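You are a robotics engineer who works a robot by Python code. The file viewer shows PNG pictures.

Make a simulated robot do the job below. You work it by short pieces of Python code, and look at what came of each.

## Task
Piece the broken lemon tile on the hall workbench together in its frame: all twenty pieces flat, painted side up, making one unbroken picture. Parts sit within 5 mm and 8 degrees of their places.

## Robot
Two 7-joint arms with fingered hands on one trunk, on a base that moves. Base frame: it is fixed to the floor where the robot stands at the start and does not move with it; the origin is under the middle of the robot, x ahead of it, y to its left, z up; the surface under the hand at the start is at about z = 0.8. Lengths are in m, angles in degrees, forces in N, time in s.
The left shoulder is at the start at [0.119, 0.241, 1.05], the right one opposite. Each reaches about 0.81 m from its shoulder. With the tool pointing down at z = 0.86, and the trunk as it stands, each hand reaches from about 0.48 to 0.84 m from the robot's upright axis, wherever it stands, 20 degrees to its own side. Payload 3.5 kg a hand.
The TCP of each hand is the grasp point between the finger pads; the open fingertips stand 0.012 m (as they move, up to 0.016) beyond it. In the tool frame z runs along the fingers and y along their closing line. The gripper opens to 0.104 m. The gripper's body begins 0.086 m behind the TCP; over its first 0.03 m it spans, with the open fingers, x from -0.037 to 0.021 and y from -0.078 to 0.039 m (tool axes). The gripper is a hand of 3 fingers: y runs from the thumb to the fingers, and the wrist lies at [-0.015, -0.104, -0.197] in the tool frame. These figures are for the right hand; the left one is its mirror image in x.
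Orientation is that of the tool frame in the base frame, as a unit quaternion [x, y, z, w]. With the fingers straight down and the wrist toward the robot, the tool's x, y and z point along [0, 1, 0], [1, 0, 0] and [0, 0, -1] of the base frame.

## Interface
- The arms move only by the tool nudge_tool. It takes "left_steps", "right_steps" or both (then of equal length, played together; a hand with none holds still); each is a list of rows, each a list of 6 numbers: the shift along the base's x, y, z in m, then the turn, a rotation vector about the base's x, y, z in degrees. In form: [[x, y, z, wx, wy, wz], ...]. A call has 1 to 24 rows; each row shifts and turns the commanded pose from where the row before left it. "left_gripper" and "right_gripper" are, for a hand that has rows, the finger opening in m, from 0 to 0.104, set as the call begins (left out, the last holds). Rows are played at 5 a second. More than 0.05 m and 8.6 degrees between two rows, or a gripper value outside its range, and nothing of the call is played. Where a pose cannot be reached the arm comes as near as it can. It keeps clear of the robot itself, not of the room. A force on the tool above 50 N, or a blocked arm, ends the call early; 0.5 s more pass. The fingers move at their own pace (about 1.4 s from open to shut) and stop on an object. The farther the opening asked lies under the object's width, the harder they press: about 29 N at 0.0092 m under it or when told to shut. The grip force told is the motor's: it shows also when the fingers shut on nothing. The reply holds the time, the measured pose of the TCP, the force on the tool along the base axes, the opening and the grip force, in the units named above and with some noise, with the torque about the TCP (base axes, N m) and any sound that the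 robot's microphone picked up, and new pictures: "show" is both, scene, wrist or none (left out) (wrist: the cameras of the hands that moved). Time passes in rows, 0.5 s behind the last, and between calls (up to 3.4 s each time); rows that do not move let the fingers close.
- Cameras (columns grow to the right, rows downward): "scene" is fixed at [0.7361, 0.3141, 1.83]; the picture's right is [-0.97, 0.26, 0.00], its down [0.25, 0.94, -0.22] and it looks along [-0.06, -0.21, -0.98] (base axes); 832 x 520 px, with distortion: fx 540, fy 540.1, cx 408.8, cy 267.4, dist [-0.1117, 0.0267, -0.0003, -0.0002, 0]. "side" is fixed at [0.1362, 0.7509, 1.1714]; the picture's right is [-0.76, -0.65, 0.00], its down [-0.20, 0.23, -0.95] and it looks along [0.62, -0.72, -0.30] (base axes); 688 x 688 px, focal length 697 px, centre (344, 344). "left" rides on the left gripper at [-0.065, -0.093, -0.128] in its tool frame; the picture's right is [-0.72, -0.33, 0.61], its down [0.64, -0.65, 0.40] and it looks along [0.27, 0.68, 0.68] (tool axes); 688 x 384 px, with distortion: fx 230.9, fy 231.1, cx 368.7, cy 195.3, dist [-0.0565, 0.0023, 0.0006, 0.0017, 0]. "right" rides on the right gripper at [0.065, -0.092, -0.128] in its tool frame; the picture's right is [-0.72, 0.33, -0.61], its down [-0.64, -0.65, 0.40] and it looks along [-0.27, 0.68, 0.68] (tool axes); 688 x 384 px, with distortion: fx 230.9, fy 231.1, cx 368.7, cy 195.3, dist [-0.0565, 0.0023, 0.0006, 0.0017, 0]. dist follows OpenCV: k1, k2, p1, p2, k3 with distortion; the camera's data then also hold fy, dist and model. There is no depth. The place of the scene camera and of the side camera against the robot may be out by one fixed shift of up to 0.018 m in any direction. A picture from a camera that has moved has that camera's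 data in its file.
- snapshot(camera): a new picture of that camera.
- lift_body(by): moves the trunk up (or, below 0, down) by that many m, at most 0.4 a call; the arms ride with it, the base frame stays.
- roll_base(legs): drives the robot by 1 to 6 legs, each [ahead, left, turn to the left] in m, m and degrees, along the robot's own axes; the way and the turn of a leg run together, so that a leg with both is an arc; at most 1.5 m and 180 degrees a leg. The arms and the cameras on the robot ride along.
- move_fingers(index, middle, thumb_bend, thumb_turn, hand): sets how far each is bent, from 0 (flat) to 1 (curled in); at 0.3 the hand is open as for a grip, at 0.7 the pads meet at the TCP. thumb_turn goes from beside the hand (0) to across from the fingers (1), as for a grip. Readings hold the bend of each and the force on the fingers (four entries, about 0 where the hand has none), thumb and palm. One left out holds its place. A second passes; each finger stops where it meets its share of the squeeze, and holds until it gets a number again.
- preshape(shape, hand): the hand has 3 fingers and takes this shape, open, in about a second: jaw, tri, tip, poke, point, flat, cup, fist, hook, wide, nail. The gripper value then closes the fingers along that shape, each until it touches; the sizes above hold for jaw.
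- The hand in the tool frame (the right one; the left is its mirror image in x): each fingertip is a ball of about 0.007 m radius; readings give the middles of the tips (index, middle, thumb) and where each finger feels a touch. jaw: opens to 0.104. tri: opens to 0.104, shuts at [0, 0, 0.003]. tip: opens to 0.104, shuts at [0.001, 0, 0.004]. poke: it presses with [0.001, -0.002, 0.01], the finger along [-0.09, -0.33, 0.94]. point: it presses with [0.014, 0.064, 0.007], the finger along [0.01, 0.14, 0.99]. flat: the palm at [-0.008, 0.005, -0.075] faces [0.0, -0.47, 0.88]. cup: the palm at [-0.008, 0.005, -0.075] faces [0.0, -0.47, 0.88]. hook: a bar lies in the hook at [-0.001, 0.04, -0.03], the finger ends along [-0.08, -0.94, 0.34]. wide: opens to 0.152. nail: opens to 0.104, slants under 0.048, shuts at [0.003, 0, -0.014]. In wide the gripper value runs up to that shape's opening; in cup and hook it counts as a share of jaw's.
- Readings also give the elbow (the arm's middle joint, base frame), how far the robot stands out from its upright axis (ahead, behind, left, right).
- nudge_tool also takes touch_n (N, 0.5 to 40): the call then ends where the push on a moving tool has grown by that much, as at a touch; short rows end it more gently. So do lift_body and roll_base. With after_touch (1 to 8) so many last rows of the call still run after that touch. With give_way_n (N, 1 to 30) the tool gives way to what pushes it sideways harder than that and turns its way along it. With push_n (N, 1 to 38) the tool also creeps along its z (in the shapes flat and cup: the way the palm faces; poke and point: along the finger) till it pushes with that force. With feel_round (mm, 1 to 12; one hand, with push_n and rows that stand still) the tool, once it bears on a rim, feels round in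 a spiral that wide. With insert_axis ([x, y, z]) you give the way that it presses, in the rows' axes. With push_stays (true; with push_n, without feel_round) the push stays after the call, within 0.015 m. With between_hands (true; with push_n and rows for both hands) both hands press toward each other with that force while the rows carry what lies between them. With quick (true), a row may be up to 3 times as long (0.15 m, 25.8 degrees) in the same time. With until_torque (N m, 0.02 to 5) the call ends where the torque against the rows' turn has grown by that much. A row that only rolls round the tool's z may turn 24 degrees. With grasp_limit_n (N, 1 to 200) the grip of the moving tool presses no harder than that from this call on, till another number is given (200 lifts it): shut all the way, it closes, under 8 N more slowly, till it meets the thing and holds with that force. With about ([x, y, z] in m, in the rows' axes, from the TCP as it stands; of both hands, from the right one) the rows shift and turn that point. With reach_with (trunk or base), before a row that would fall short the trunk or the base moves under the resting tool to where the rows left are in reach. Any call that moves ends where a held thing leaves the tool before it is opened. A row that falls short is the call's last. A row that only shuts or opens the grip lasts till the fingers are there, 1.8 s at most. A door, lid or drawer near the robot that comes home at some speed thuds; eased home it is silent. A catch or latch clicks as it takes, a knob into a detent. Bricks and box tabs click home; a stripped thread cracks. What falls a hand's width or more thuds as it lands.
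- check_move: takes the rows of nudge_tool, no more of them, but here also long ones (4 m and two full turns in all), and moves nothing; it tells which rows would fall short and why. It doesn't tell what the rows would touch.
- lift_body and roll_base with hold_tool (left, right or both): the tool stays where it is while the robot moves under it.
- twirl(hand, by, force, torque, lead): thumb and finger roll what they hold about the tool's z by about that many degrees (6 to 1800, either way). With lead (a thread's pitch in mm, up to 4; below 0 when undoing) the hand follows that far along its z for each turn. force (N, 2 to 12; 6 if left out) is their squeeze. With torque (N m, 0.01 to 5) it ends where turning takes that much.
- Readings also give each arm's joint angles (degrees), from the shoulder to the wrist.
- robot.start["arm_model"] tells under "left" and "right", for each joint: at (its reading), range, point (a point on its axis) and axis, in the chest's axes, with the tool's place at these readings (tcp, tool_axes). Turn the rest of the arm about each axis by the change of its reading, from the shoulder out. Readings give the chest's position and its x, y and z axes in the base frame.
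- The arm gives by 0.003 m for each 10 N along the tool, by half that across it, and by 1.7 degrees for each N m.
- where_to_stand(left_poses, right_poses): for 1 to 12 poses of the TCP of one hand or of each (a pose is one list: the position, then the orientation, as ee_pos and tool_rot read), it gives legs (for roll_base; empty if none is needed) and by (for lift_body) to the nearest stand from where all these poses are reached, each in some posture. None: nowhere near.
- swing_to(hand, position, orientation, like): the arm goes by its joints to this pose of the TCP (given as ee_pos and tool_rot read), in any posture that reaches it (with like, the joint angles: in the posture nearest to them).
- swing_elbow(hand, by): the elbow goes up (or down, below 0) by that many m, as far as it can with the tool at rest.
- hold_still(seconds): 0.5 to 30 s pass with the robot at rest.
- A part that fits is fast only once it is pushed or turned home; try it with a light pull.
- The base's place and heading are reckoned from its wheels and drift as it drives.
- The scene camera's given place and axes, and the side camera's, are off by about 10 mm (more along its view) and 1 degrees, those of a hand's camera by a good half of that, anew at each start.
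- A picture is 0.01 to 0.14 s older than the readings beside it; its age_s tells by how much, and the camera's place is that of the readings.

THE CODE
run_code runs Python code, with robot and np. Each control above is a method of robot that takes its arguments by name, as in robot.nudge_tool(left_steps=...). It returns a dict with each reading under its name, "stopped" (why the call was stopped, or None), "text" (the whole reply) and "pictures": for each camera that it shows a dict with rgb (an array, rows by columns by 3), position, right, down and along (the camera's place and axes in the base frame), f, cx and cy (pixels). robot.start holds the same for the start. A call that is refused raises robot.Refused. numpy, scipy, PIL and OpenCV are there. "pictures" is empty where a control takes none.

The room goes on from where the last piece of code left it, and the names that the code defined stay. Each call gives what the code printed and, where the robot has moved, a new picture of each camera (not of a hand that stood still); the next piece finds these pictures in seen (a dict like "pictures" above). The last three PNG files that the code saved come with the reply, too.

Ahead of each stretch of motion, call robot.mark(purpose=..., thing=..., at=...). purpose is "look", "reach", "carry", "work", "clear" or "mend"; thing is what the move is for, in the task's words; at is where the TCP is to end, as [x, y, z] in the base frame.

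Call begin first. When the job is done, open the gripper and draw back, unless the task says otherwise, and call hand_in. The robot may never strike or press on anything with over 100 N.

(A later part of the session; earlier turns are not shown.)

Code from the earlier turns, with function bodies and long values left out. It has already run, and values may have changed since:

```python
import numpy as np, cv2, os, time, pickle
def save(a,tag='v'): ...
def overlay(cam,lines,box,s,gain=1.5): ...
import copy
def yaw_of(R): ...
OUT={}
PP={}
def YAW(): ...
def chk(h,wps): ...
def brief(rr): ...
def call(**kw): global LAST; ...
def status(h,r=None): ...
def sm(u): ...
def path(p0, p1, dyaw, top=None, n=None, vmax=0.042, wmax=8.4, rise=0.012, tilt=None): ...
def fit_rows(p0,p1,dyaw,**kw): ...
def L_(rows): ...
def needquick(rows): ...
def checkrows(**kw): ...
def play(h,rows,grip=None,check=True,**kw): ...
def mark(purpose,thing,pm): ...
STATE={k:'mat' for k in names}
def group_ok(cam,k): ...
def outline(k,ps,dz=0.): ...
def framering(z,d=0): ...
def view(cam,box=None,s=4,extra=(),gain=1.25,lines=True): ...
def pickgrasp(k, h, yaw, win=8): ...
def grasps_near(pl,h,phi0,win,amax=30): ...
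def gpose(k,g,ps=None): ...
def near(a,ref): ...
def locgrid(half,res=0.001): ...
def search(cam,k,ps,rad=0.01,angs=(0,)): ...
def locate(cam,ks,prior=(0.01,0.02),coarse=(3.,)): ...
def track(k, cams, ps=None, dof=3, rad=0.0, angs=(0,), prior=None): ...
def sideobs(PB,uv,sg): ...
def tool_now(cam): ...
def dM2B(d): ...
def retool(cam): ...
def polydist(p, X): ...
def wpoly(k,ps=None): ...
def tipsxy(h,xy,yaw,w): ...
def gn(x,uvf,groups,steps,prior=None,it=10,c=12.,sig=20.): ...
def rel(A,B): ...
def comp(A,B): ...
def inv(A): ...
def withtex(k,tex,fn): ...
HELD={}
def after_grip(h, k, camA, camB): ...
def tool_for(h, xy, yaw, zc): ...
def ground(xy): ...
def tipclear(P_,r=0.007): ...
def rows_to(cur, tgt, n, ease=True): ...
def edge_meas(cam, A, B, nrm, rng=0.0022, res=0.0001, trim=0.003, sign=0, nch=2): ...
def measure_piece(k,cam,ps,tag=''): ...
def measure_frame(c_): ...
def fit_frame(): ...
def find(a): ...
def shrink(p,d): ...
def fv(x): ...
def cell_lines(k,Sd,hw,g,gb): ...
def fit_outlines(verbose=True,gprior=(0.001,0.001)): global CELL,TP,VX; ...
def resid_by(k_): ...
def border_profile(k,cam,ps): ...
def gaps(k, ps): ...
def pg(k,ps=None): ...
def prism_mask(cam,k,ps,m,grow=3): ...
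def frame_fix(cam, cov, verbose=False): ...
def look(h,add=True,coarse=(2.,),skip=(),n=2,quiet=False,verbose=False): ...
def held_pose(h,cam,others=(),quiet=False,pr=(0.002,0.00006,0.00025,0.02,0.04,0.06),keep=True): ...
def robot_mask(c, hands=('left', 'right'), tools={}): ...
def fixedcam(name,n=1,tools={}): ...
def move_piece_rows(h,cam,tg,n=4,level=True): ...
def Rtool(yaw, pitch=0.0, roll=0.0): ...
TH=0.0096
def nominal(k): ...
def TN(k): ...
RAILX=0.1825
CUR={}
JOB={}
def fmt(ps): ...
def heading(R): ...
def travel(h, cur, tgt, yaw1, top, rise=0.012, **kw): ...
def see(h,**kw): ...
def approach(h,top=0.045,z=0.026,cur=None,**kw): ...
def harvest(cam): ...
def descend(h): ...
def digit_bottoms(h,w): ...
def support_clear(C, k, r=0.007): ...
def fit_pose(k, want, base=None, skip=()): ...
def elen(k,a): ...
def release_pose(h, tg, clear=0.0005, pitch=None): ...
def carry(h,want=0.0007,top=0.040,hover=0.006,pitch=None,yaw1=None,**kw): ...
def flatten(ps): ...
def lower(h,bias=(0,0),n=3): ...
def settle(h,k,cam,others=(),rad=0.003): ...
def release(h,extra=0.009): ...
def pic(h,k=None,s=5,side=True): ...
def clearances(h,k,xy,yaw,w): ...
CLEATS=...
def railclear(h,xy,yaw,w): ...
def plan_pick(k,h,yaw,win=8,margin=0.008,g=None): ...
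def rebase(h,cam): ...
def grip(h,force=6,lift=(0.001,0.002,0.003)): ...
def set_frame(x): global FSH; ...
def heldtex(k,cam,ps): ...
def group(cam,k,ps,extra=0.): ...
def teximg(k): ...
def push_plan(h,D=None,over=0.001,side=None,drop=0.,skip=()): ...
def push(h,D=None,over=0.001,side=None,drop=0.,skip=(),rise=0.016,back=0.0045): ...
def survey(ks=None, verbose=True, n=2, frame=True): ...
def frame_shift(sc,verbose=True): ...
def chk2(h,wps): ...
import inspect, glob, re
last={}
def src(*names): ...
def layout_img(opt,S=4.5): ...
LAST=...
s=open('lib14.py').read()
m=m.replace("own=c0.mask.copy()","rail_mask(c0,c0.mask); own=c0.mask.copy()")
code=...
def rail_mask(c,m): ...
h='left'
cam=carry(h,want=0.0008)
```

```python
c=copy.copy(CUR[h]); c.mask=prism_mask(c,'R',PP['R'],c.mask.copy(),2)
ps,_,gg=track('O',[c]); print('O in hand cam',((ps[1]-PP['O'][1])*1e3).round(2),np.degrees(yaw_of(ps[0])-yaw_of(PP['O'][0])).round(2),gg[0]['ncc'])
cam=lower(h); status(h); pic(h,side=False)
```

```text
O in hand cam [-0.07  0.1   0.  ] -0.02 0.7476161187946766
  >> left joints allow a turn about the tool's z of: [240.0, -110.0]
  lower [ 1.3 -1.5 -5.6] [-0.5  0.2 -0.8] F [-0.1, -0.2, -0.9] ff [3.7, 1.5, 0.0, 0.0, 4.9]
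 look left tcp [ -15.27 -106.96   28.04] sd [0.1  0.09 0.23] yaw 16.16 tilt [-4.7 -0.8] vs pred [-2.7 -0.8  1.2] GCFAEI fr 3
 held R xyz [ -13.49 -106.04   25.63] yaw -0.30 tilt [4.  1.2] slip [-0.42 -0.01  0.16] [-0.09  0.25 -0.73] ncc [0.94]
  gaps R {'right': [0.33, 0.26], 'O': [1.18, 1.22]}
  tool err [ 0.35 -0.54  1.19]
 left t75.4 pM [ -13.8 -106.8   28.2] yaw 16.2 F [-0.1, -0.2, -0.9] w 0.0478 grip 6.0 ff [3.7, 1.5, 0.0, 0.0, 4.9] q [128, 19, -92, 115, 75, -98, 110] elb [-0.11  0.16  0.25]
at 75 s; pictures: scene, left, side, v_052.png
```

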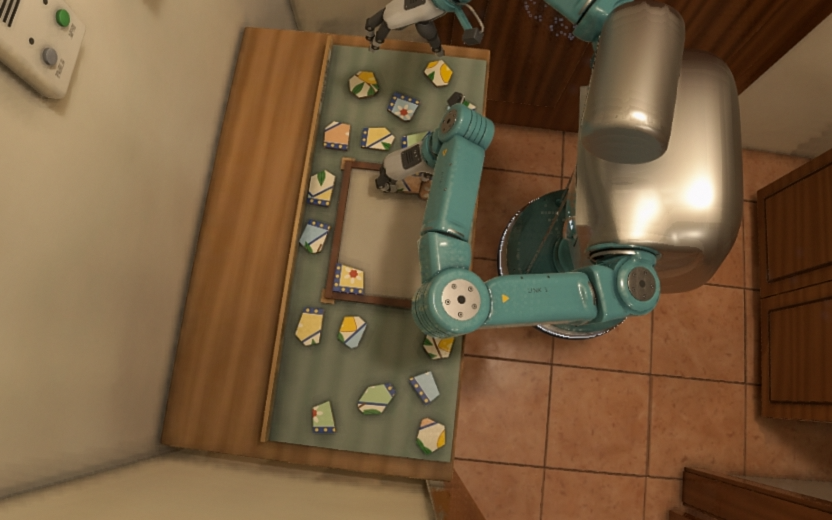

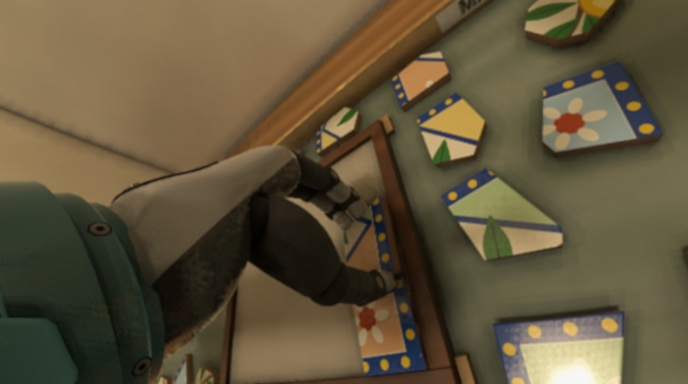

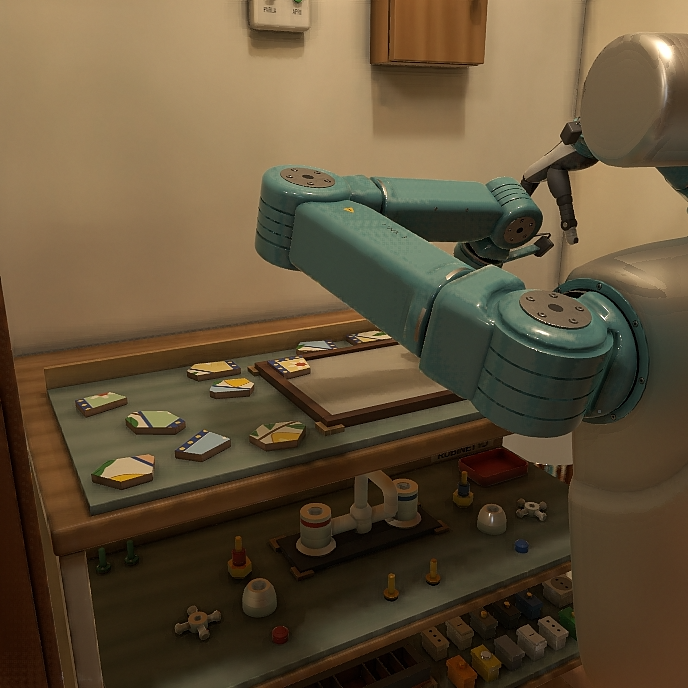

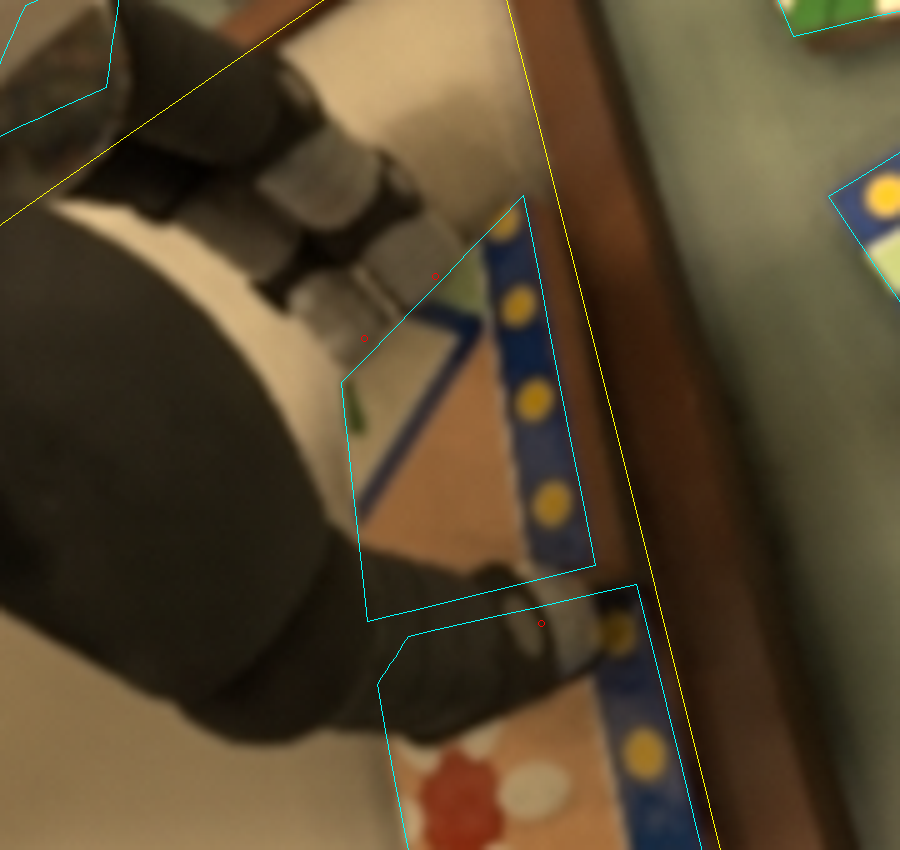

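```python
cam=lower(h)
G=gaps('R',flatten(PP['R']))
if min(v.min() for v in G.values())>0.0004:
    cam=release(h); pic(h,side=False); push_plan(h,over=0.002)
status(h)
```

```text
>> left joints allow a turn about the tool's z of: [240.0, -110.0]
  lower [-0.1  0.6 -1.2] [ 0.   0.1 -0. ] F [0.2, 0.6, -0.6] ff [3.8, 1.6, 0.0, 0.0, 4.9]
 look left tcp [ -15.14 -106.92   26.96] sd [0.11 0.1  0.24] yaw 16.15 tilt [-4.8 -0.8] vs pred [-1.3 -1.2  0.8] GCFAEI fr 3
 held R xyz [ -13.35 -105.99   24.55] yaw -0.32 tilt [4.1 1.2] slip [-0.42 -0.01  0.17] [-0.07  0.26 -0.72] ncc [0.94]
  gaps R {'right': [0.36, 0.31], 'O': [1.29, 1.35]}
  tool err [ 0.48 -0.47  0.12]
 left t75.9 pM [ -15.6 -106.2   27. ] yaw 16.2 F [0.2, 0.6, -0.6] w 0.0478 grip 5.8 ff [3.8, 1.6, 0.0, 0.0, 4.9] q [128, 19, -92, 115, 75, -98, 110] elb [-0.1   0.16  0.25]
at 76 s; pictures: scene, side
```

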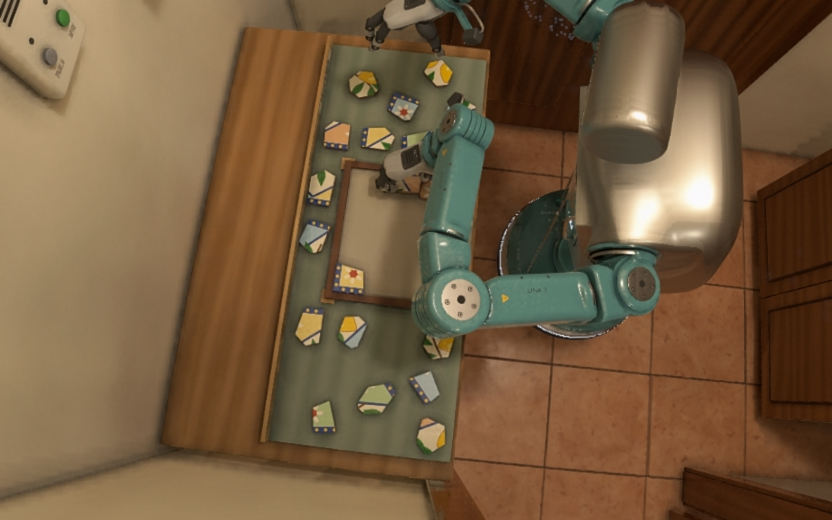

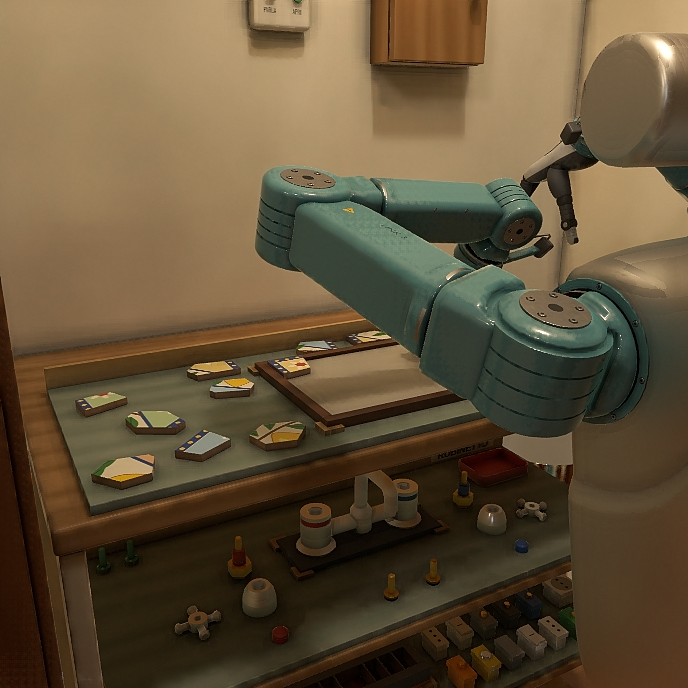

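```python
cam=lower(h,bias=(0,0.0002))
G=gaps('R',flatten(PP['R']))
if min(v.min() for v in G.values())>0.0004:
    cam=release(h); pic(h,side=False); push_plan(h,over=0.002)
status(h)
```

```text
>> left joints allow a turn about the tool's z of: [240.0, -110.0]
  lower [-0.2  0.8 -0.1] [-0.  0. -0.] F [0.2, -0.3, -0.1] ff [3.7, 1.4, 0.0, 0.0, 4.9]
 look left tcp [ -16.32 -106.04   26.41] sd [0.1  0.11 0.22] yaw 16.10 tilt [-4.7 -0.8] vs pred [-1.6 -0.5  0.1] GCFAEI fr 5
 held R xyz [ -14.53 -105.12   24.  ] yaw -0.36 tilt [4.  1.2] slip [-0.43 -0.01  0.16] [-0.06  0.22 -0.73] ncc [0.94]
  gaps R {'right': [1.2, 1.2], 'O': [0.04, 0.12]}
  tool err [-0.7   0.21 -0.44]
 left t76.4 pM [ -16.3 -105.3   26.2] yaw 16.2 F [0.2, -0.3, -0.1] w 0.0478 grip 5.8 ff [3.7, 1.4, 0.0, 0.0, 4.9] q [128, 19, -92, 116, 75, -98, 110] elb [-0.1   0.16  0.25]
at 76 s; pictures: scene, side
```

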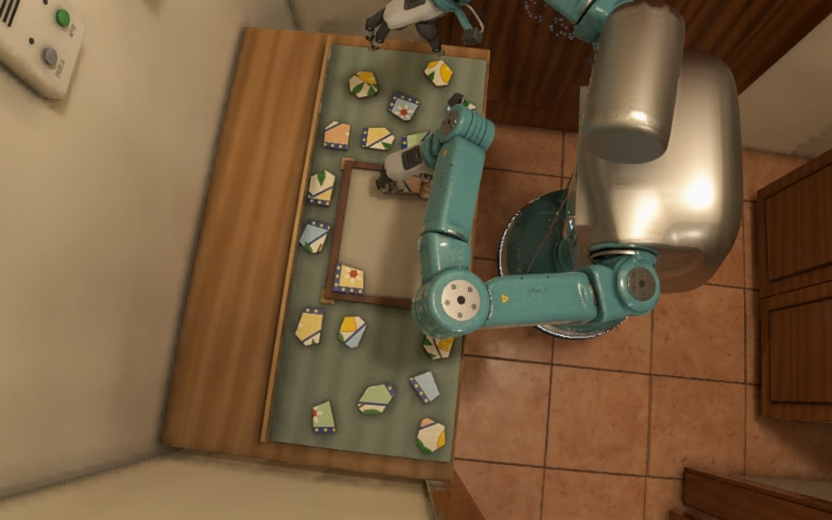

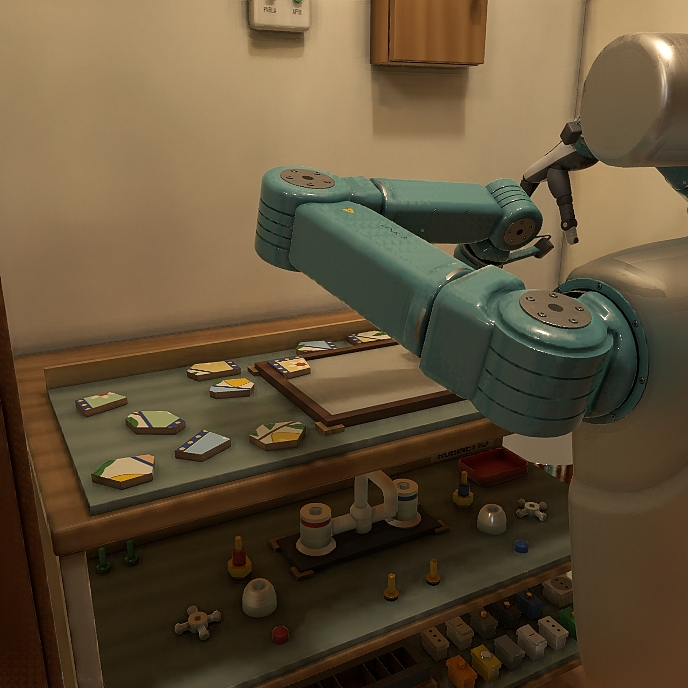

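```python
print((outline('R',PP['R'],-TH)*1e3).round(1))
cam=release(h); pic(h,side=False); push_plan(h,over=0.002); status(h)
```

```text
[[  18.8 -125.2   12.5]
 [ -43.  -125.2   16.8]
 [ -39.3  -83.8   15.7]
 [   2.   -82.3   12.7]
 [  18.8 -125.2   12.5]]
  >> left joints allow a turn about the tool's z of: [240.0, -110.0]
 look left tcp [ -16.22 -106.02   26.7 ] sd [0.1  0.11 0.22] yaw 16.13 tilt [-4.7 -0.8] vs pred [-1.7 -0.4  0.2] GCFAEI fr 5
  lies R xyz [ -15.23 -105.31   17.1 ] yaw -0.56 tilt [0. 0.] ncc [0.89] | free xyz [ -15.22 -105.3    17.11] yaw -0.48 tilt [ 0.3 -0.2] [0.89]
  gaps R {'right': [1.0, 1.21], 'O': [-0.39, -0.16]}
  drift [-0.36 -0.08  0.  ] ff [0.0, 0.0, 0.1, 0.1, 0.0]
  push with fingers gap to it [2.9 4.4] tip z [20.1 19.4 27.4] need [ 0.17 -1.12] move [-1.6 -2.3]
 left t77.5 pM [ -16.1 -105.3   26.4] yaw 16.2 F [-0.4, 0.3, 0.1] w 0.0564 grip 0.1 ff [0.0, 0.0, 0.1, 0.1, 0.0] q [128, 19, -92, 116, 75, -98, 110] elb [-0.1   0.16  0.25]
at 78 s; pictures: scene, left, side, v_053.png
```

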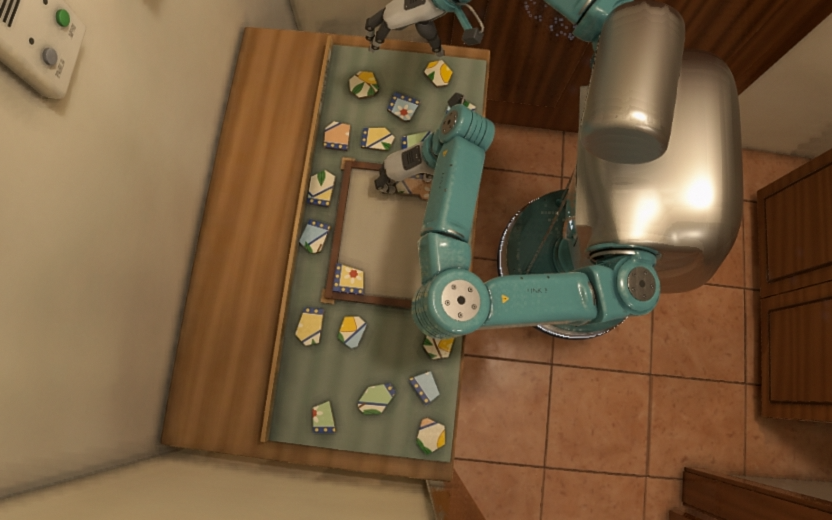

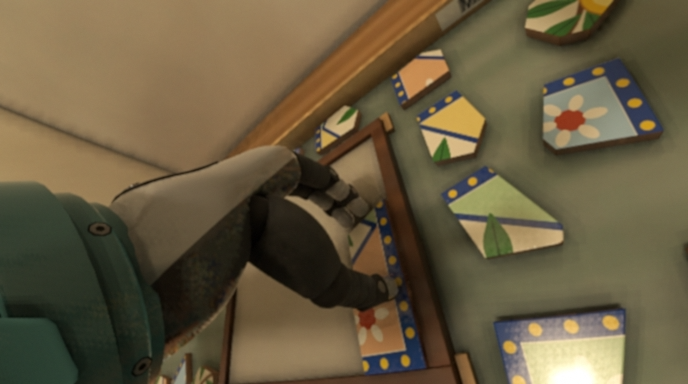

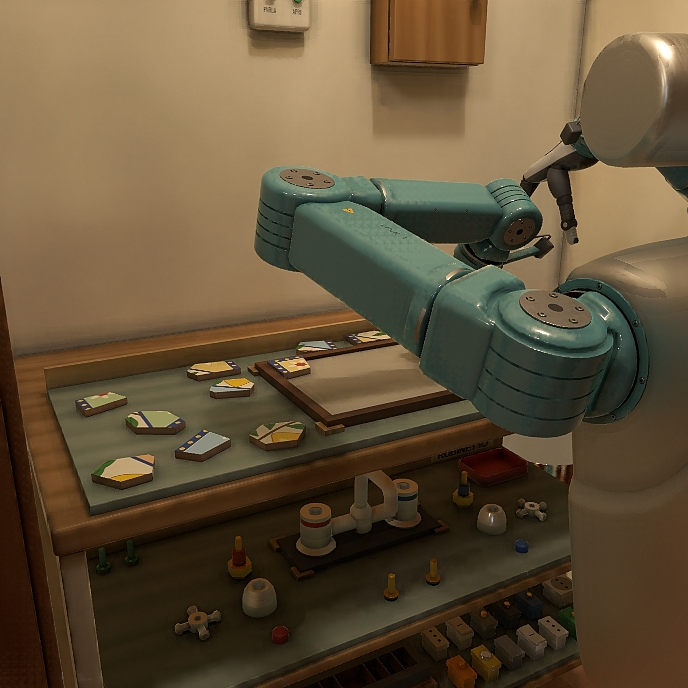

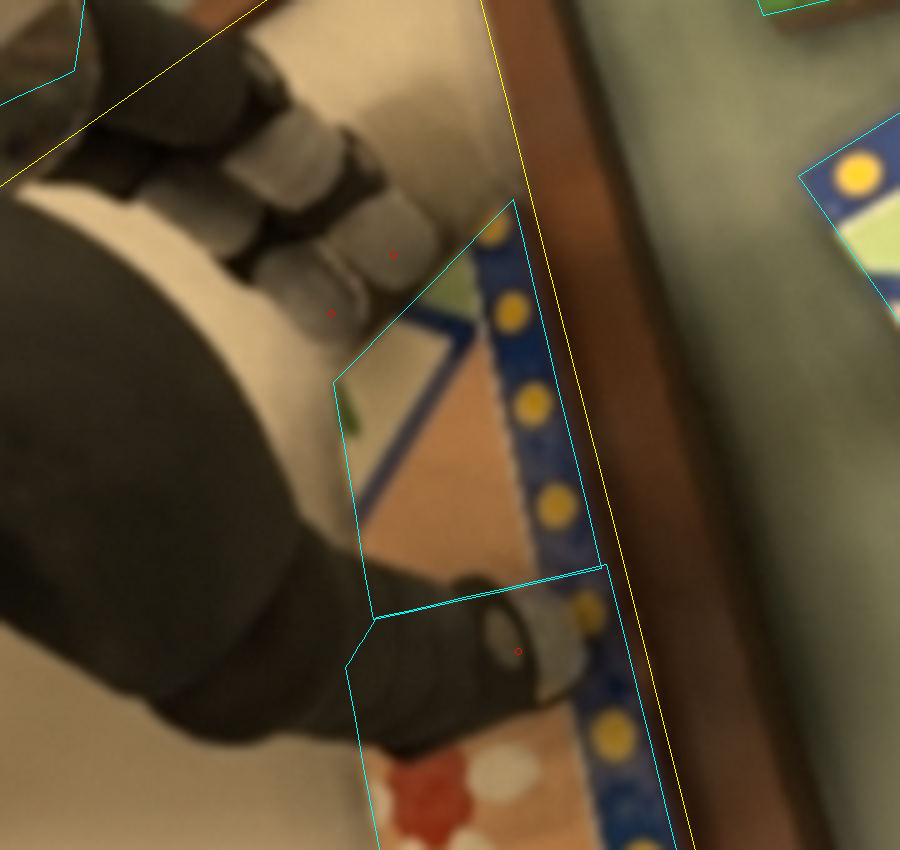

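```python
code='''
def push(h,D=None,over=0.002,side=None,drop=0.,skip=(),rise=0.016,back=0.0045,tn=3.,mv=None):
    J=JOB[h]; k=J['k']; u,c,mv0=push_plan(h,D,over,side,drop,skip); R=lambda v,z=0.:np.r_[dM2B(np.r_[v,z]),0,0,0]
    mv=mv0 if mv is None else np.array(mv)
    rows=[R(u*(c-0.0005)*0.55,0.0003-drop),R(u*(c-0.0005)*0.45)]+[R((mv+u*0.0005)/4)]*4+[R([0,0])]
    mark('work',TN(k),CUR[h].tool[1]+np.r_[u*c+mv,0])
    tail=[R(-u*back*0.6),R(-u*back*0.4),R([0,0],rise*0.3),R([0,0],rise*0.7)]
    r=play(h,rows+tail,check=False,touch_n=tn,after_touch=4)
    PP[k]=fit_pose(k,0.0002,base=PP[k],skip=skip) if D is None else (PP[k][0],PP[k][1]+np.r_[D,0])
    cam=see(h,n=3,add=False); settle(h,k,cam); print('  ff',r[h+'_finger forces'][:5]); return cam
'''
open('lib21.py','w').write(code); exec(code); last['push']=('lib21.py','')
cam=push(h,over=0.002,tn=4); STATE['R']='set'; status(h); pic(h,side=False)
ps,_,gg=track('O',[cam]); print('O in hand cam',((ps[1]-PP['O'][1])*1e3).round(2),np.degrees(yaw_of(ps[0])-yaw_of(PP['O'][0])).round(2),gg[0]['ncc'])
J=plan_pick('K',h,-88)
print(chk2(h,[(np.r_[CUR[h].tool[1][:2],0.045],16),(np.r_[J['xy'],0.045],J['yaw']),(np.r_[J['xy'],0.01],J['yaw']),(np.r_[J['xy'],0.04],J['yaw']),(np.r_[nominal('K')[1][:2],0.04],3),(np.r_[nominal('K')[1][:2],0.02],3)])['text'].split('\n')[0])
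```

```text
push with fingers gap to it [2.9 4.4] tip z [20.1 19.4 27.4] need [ 0.17 -1.12] move [-1.6 -2.3]
  >> left joints allow a turn about the tool's z of: [240.0, -110.0]
 look left tcp [ -16.94 -107.85   42.58] sd [0.09 0.12 0.24] yaw 16.11 tilt [-4.7 -0.8] vs pred [-2.9 -1.   0.3] GCFAEI fr 9
  lies R xyz [ -15.86 -106.06   17.1 ] yaw -0.80 tilt [0. 0.] ncc [0.9] | free xyz [ -15.83 -106.06   17.11] yaw -0.67 tilt [0.6 0.2] [0.9]
  gaps R {'right': [0.1, 0.58], 'O': [-1.05, -0.64]}
  ff [0.0, 0.1, 0.0, 0.0, 0.1]
 left t80.5 pM [ -16.2 -108.    42.4] yaw 16.2 F [0.0, 0.1, -0.7] w 0.0568 grip 0.0 ff [0.0, 0.1, 0.0, 0.0, 0.1] q [130, 19, -91, 115, 77, -98, 109] elb [-0.11  0.16  0.26]
O in hand cam [-0.75  0.2   0.  ] 0.02 0.7654481774409808
pick K left xy [132.6 196.7] yaw -88.0 w 68.6 sc 19 ang (-1, -1, -17) e -3 mg 6 dy 0.4 clear own [3.6 3.2 3.8] others [-1.6 15.3 50.5] rail 24
every row is in reach
at 80 s; pictures: scene, left, side, v_054.png
```

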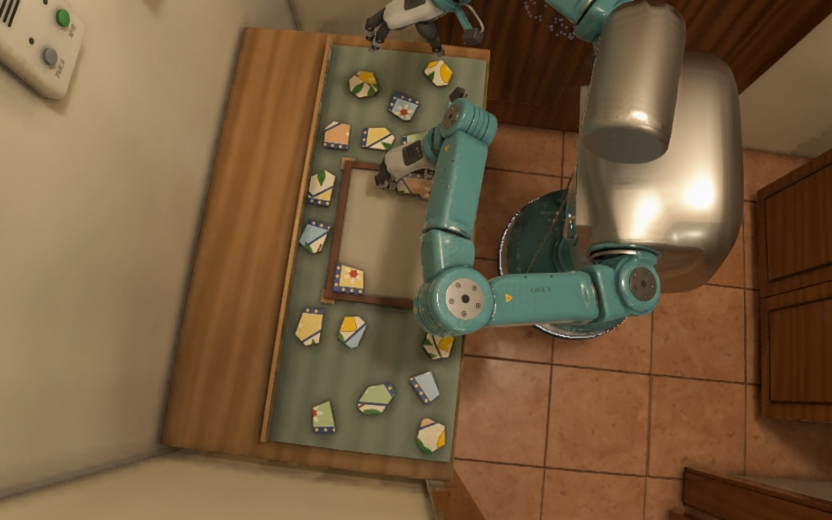

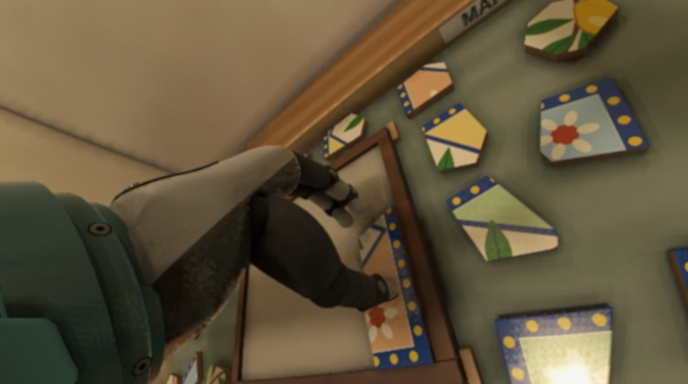

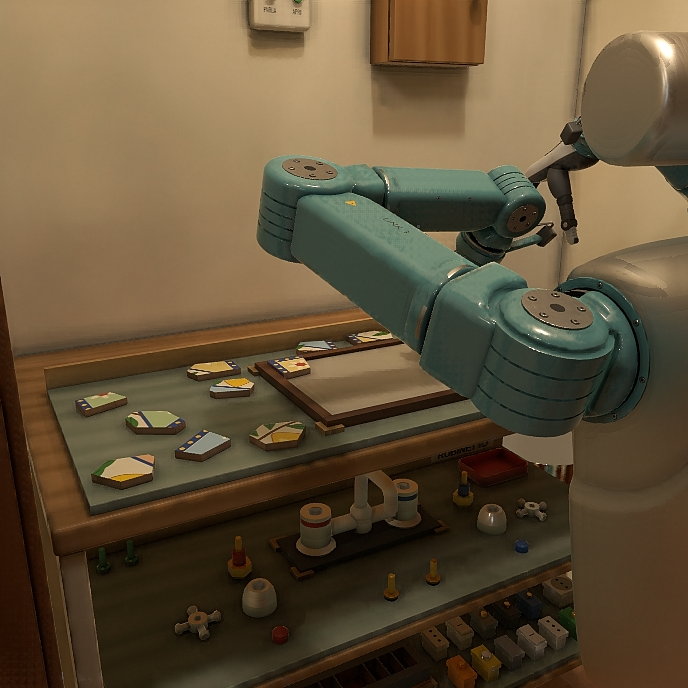

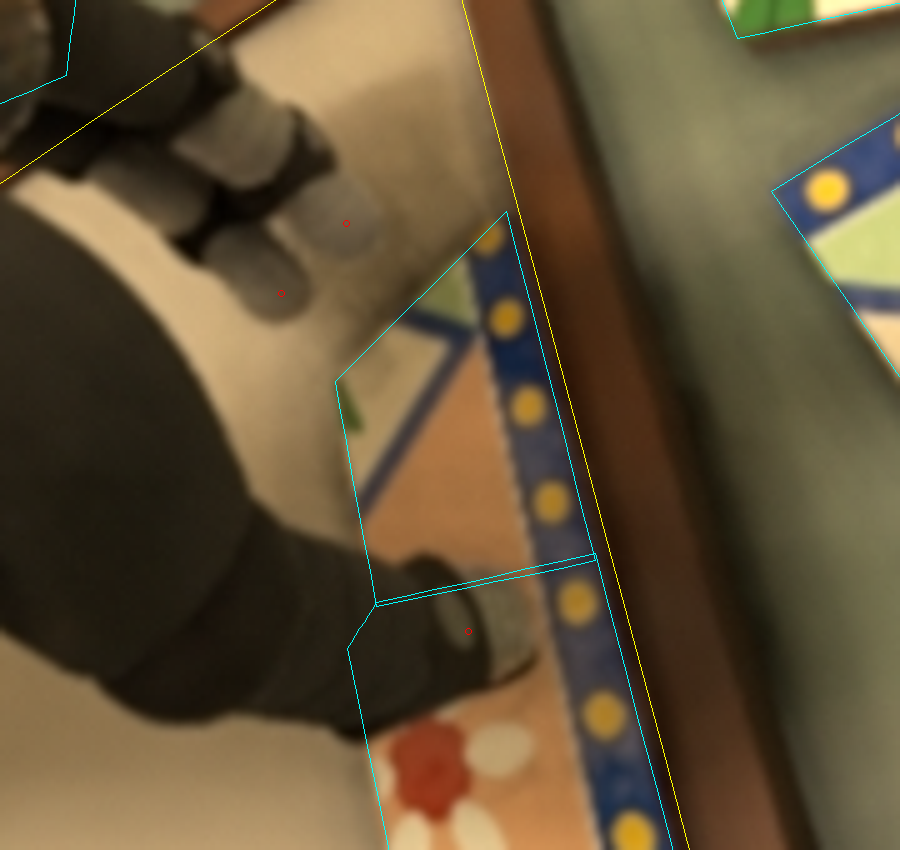

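```python
PP['O']=(PP['O'][0],PP['O'][1]+[-0.0006,0,0])
print([ (c*1e3).round(1).tolist() for c in CLEATS]); print((wpoly('K')*1e3).round(1))
th=np.degrees(yaw_of(PP['K'][0]))
gs=sorted(grasps_near(OUT['K'],'left',-88-th,8),key=lambda g:g['sc'])
for g in gs[:60]:
    xy,yw=gpose('K',g); own,oth=clearances('left','K',xy,yw,g['w']+0.008)
    if oth[0]>-0.001: print('yaw %.0f e %.0f sc %.0f mg %.1f dy %.1f'%(yw,g['e']*1e3,g['sc'],g['mg']*1e3,g['dy']*1e3),g['ang'],(oth*1e3).round(1),(tipsxy('left',xy,yw,g['w']+0.008)*1e3).round(1).tolist())
sd=fixedcam('side',2); c=sd.proj(np.array([0.115,0.145,0.005])); x0,y0=int(c[0]-40),int(c[1]-30)
save(np.array(overlay(sd,[(np.c_[np.vstack([q,q[:1]]),np.full(len(q)+1,z)],col) for q in CLEATS for z,col in ((0.0,(0,255,255)),(0.007,(255,0,255)))],(x0,y0,x0+80,y0+60),12,1.8)))
```

```text
[[[98.0, 124.0], [124.0, 124.0], [124.0, 150.0], [98.0, 150.0]], [[98.0, -124.0], [124.0, -124.0], [124.0, -150.0], [98.0, -150.0]], [[-98.0, 124.0], [-124.0, 124.0], [-124.0, 150.0], [-98.0, 150.0]], [[-98.0, -124.0], [-124.0, -124.0], [-124.0, -150.0], [-98.0, -150.0]]]
[[161.4 214.9]
 [151.1 162.3]
 [114.8 161.9]
 [115.5 225.6]
 [138.9 233.6]]
yaw -87 e -3 sc 19 mg 5.4 dy 0.7 (-2, -2, -16) [-0.9 16.1 49.7] [[129.0, 151.3], [145.9, 152.2], [130.2, 242.1]]
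yaw -88 e -2 sc 20 mg 4.8 dy 0.4 (-1, -1, -17) [-0.6 16.3 51.5] [[129.2, 151.4], [146.2, 152.0], [132.0, 242.7]]
yaw -87 e -2 sc 21 mg 4.4 dy 0.7 (-2, -2, -16) [ 0.1 17.1 50.7] [[130.0, 151.3], [146.9, 152.2], [131.2, 242.4]]
yaw -86 e -3 sc 21 mg 4.7 dy 1.0 (-3, -3, -15) [-0.1 16.8 48.9] [[129.8, 151.2], [146.7, 152.3], [129.4, 241.9]]
yaw -88 e -1 sc 22 mg 3.8 dy 0.4 (-1, -1, -17) [ 0.4 17.3 52.6] [[130.2, 151.5], [147.2, 152.0], [133.0, 243.0]]
yaw -85 e -4 sc 22 mg 5.0 dy 1.3 (-4, -4, -14) [-0.4 16.6 47.1] [[129.5, 151.0], [146.5, 152.5], [127.7, 241.3]]
yaw -84 e -5 sc 22 mg 5.3 dy 1.6 (-5, -5, -13) [-0.6 16.4 45.3] [[129.3, 150.9], [146.2, 152.6], [125.9, 240.7]]
yaw -87 e -1 sc 22 mg 3.4 dy 0.7 (-2, -2, -16) [ 1.1 18.1 51.7] [[131.0, 151.3], [147.9, 152.2], [132.2, 242.8]]
yaw -83 e -6 sc 23 mg 5.5 dy 1.9 (-6, -6, -12) [-0.8 16.2 43.6] [[129.1, 150.7], [146.0, 152.8], [124.2, 240.1]]
yaw -86 e -2 sc 23 mg 3.7 dy 1.0 (-3, -3, -15) [ 0.9 17.8 49.9] [[130.8, 151.2], [147.7, 152.4], [130.4, 242.2]]
yaw -85 e -3 sc 23 mg 4.0 dy 1.3 (-4, -4, -14) [ 0.6 17.6 48.1] [[130.5, 151.0], [147.5, 152.5], [128.6, 241.6]]
at 80 s; pictures: v_055.png
```

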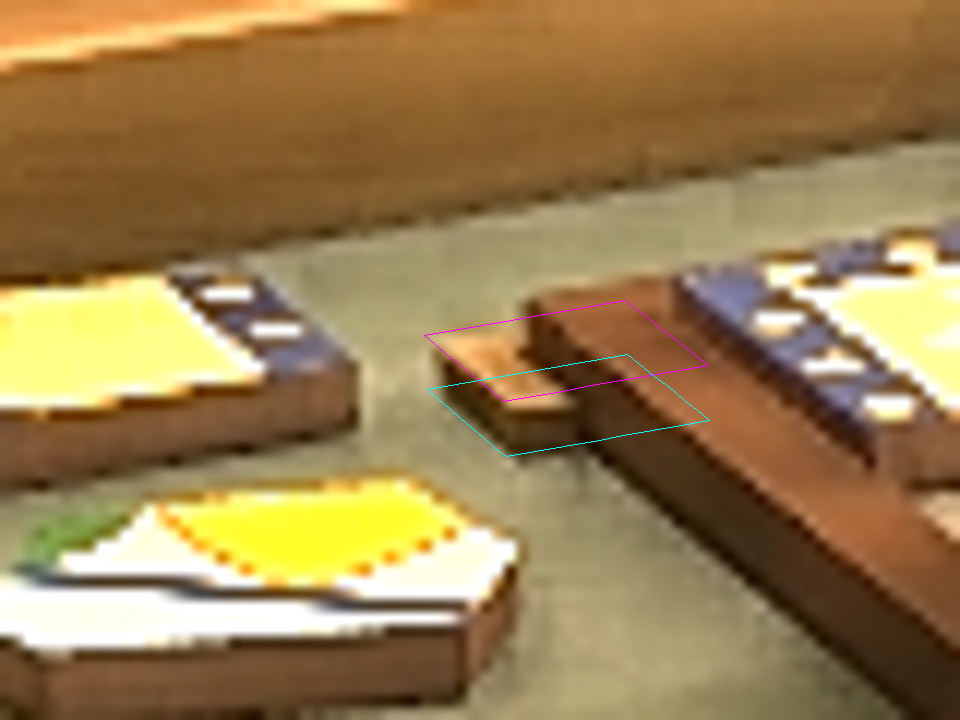

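```python
g=[g for g in gs if abs(gpose('K',g)[1]+87)<0.6 and abs(g['e']+0.001)<1e-4][0]
J=plan_pick('K',h,-87,g=g); cam=approach(h); status(h)
sc=survey(frame=False); pg('O'); pg('R'); pic(h)
```

```text
pick K left xy [134.6 196.9] yaw -87.0 w 69.1 sc 22 ang (-2, -2, -16) e -1 mg 3 dy 0.7 clear own [3.8 3.  3.8] others [ 1.1 18.1 51.7] rail 21
  >> left joints allow a turn about the tool's z of: [0.0, -210.0]
 look left tcp [136.03 196.01  26.96] sd [0.13 0.16 0.3 ] yaw -86.99 tilt [-0.5  0.2] vs pred [ 0.6 -1.2 -0.4] LKMNJ fr 14
  piece off by [-0.15 -0.05  0.  ] [0.93] hand off by [ 1.4 -0.9]
 left t84.0 pM [135.2 196.6  28.8] yaw -86.9 F [0.3, -0.1, -0.7] w 0.0778 grip 0.1 ff [0.1, 0.0, 0.0, 0.0, 0.1] q [114, 35, -77, 30, 115, -99, -86] elb [-0.13  0.24  0.18]
 survey M(-0.00 -0.00 0.00|0.98) O(-0.02 0.10 -0.11|0.96) R(-0.15 0.06 0.28|0.97)
  gaps O {'R': [-0.3, -0.43], 'right': [0.36, 0.35], 'bottom': [-0.11, -0.12]}
  gaps R {'right': [0.33, 0.5], 'O': [-0.43, -0.3]}
at 84 s; pictures: scene, left, side, v_056.png
```

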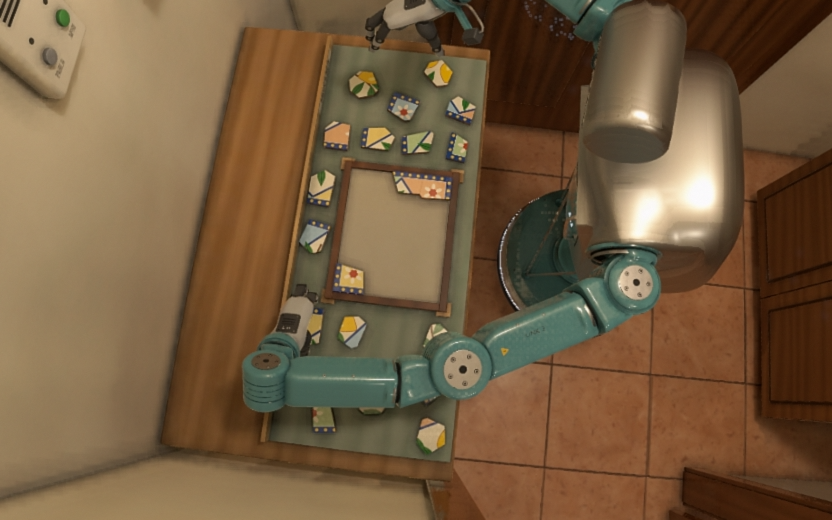

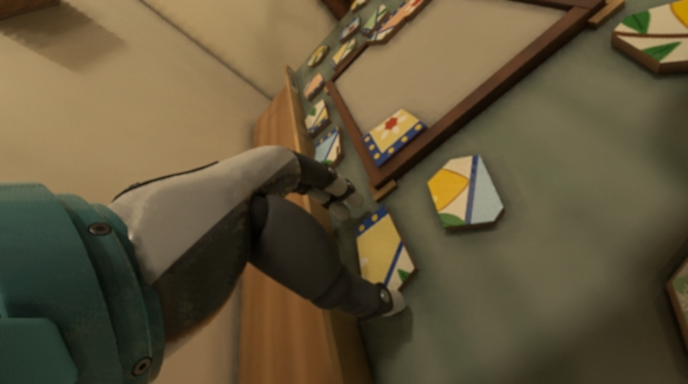

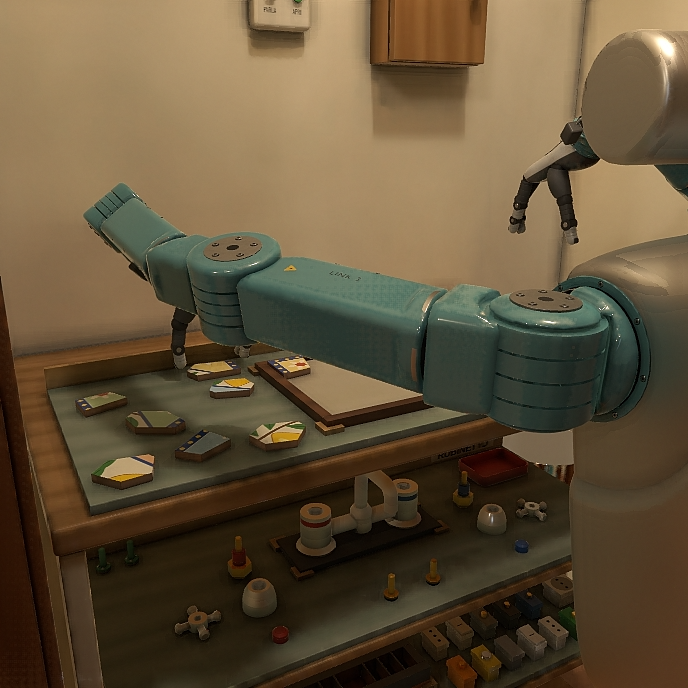

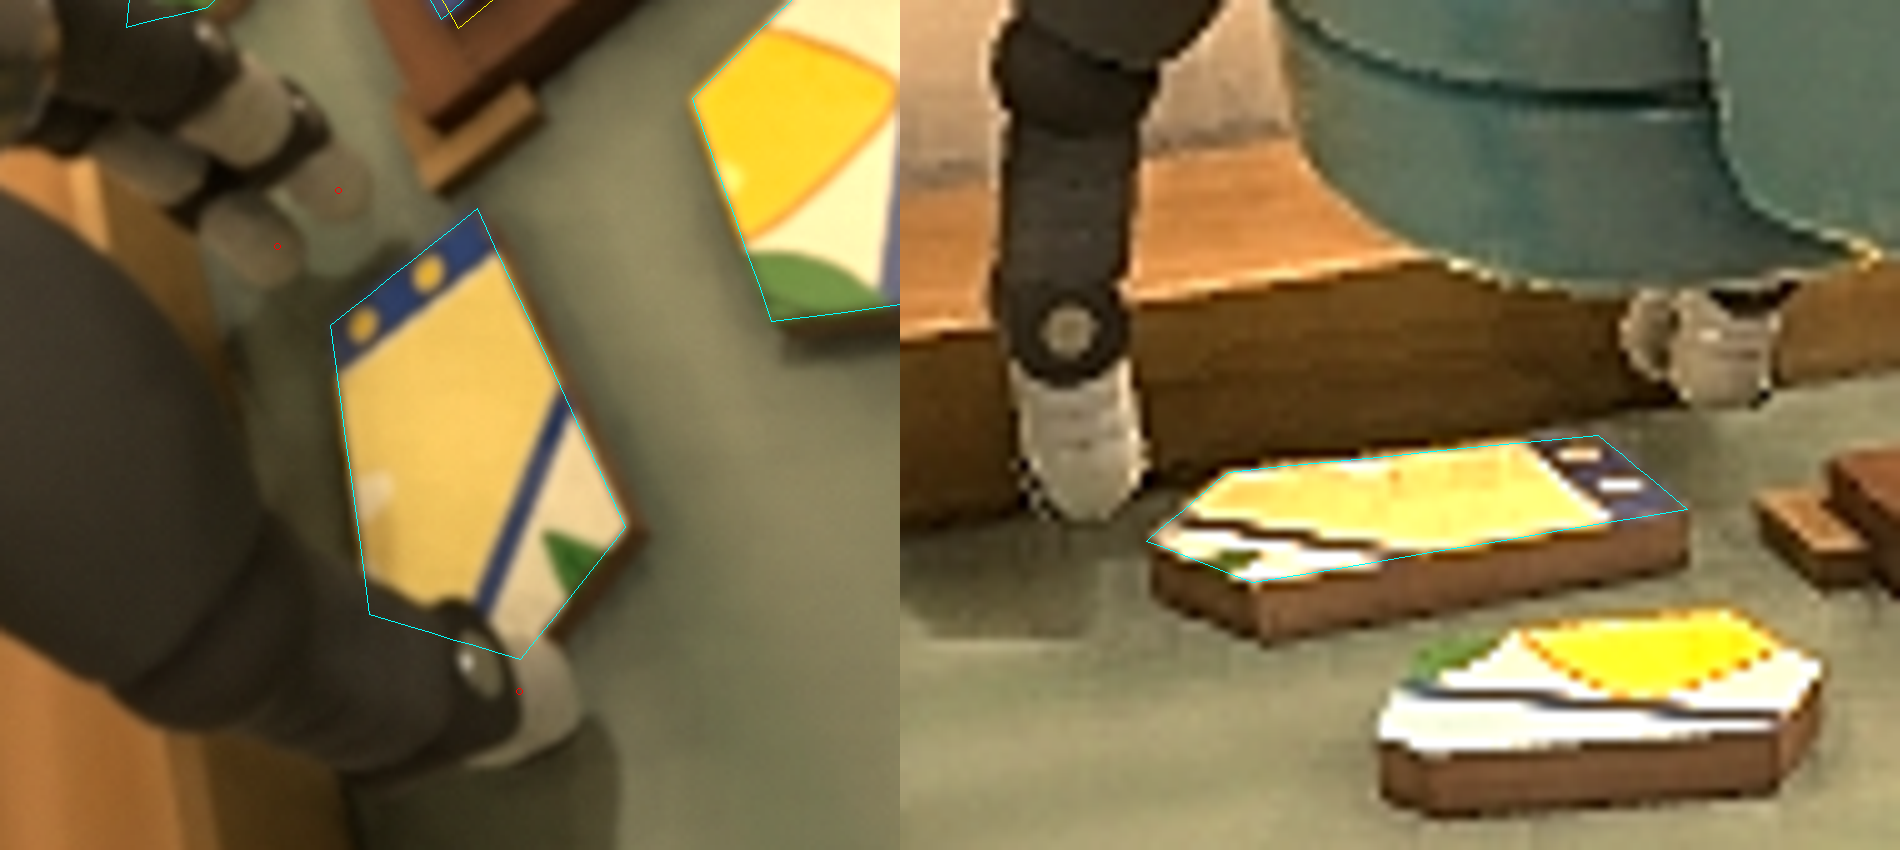

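```python
def take(h):
    cam=descend(h); J=JOB[h]; z=cam.tool[1][2]; off=cam.tool[1][:2]-J['xy']
    if z>0.0117 or np.linalg.norm(off)>0.0025: print('NOT GRIPPED: z %.1f'%(z*1e3)); pic(h); return False
    cam=grip(h); T=HELD[h]['T']; tilt=np.degrees(np.arccos(abs(T[0][2,2])))
    ff=LAST[h+'_finger forces']; ok=T[1][2]<0.0032 and tilt<4 and min(ff[0],ff[1])>0.5 and ff[4]>3
    print('  hold ok' if ok else '  HOLD DOUBTFUL','tilt %.1f'%tilt); return ok
ok=take(h); pic(h)
```

```text
>> left joints allow a turn about the tool's z of: [0.0, -220.0] / a touch in row 8; it went on from row 10
 look left tcp [135.48 197.31  10.4 ] sd [0.12 0.22 0.26] yaw -86.87 tilt [ 0.  -0.3] vs pred [-0.1 -1.2  1.4] LKMJ fr 13
  down: off [0.9 0.4] ff [0.0, 0.5, 0.1, 0.0, 0.1] touch [None, [0.0067, 0.0462, 0.0128], None]
  >> left joints allow a turn about the tool's z of: [0.0, -220.0]
  grip w 65.3 ff [3.2, 2.3, 0.0, 0.1, 5.1] touch [[-0.0059, 0.033, 0.0044], [0.0108, 0.034, 0.0042], [0.0016, -0.0358, 0.004]]
 look left tcp [135.46 198.26  16.07] sd [0.16 0.2  0.35] yaw -86.91 tilt [-0.  -0.3] vs pred [-0.2 -1.6  1. ] LMNJ fr 13
 held K xyz [135.69 198.67  14.61] yaw -90.57 tilt [-0.  -0.3] slip [ 0.35 -1.29  0.06] [0.35 0.04 0.12] ncc [0.99]
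 held K xyz [135.76 198.5   14.31] yaw -90.77 tilt [ 0.6 -0. ] slip [ 0.41 -1.12  0.35] [ 0.08 -0.54  0.32] ncc [0.99, 0.83]
  piece in tool [ 0.3 -0.4  1.5]
  hold ok tilt 0.6
at 89 s; pictures: scene, left, side, v_057.png
```

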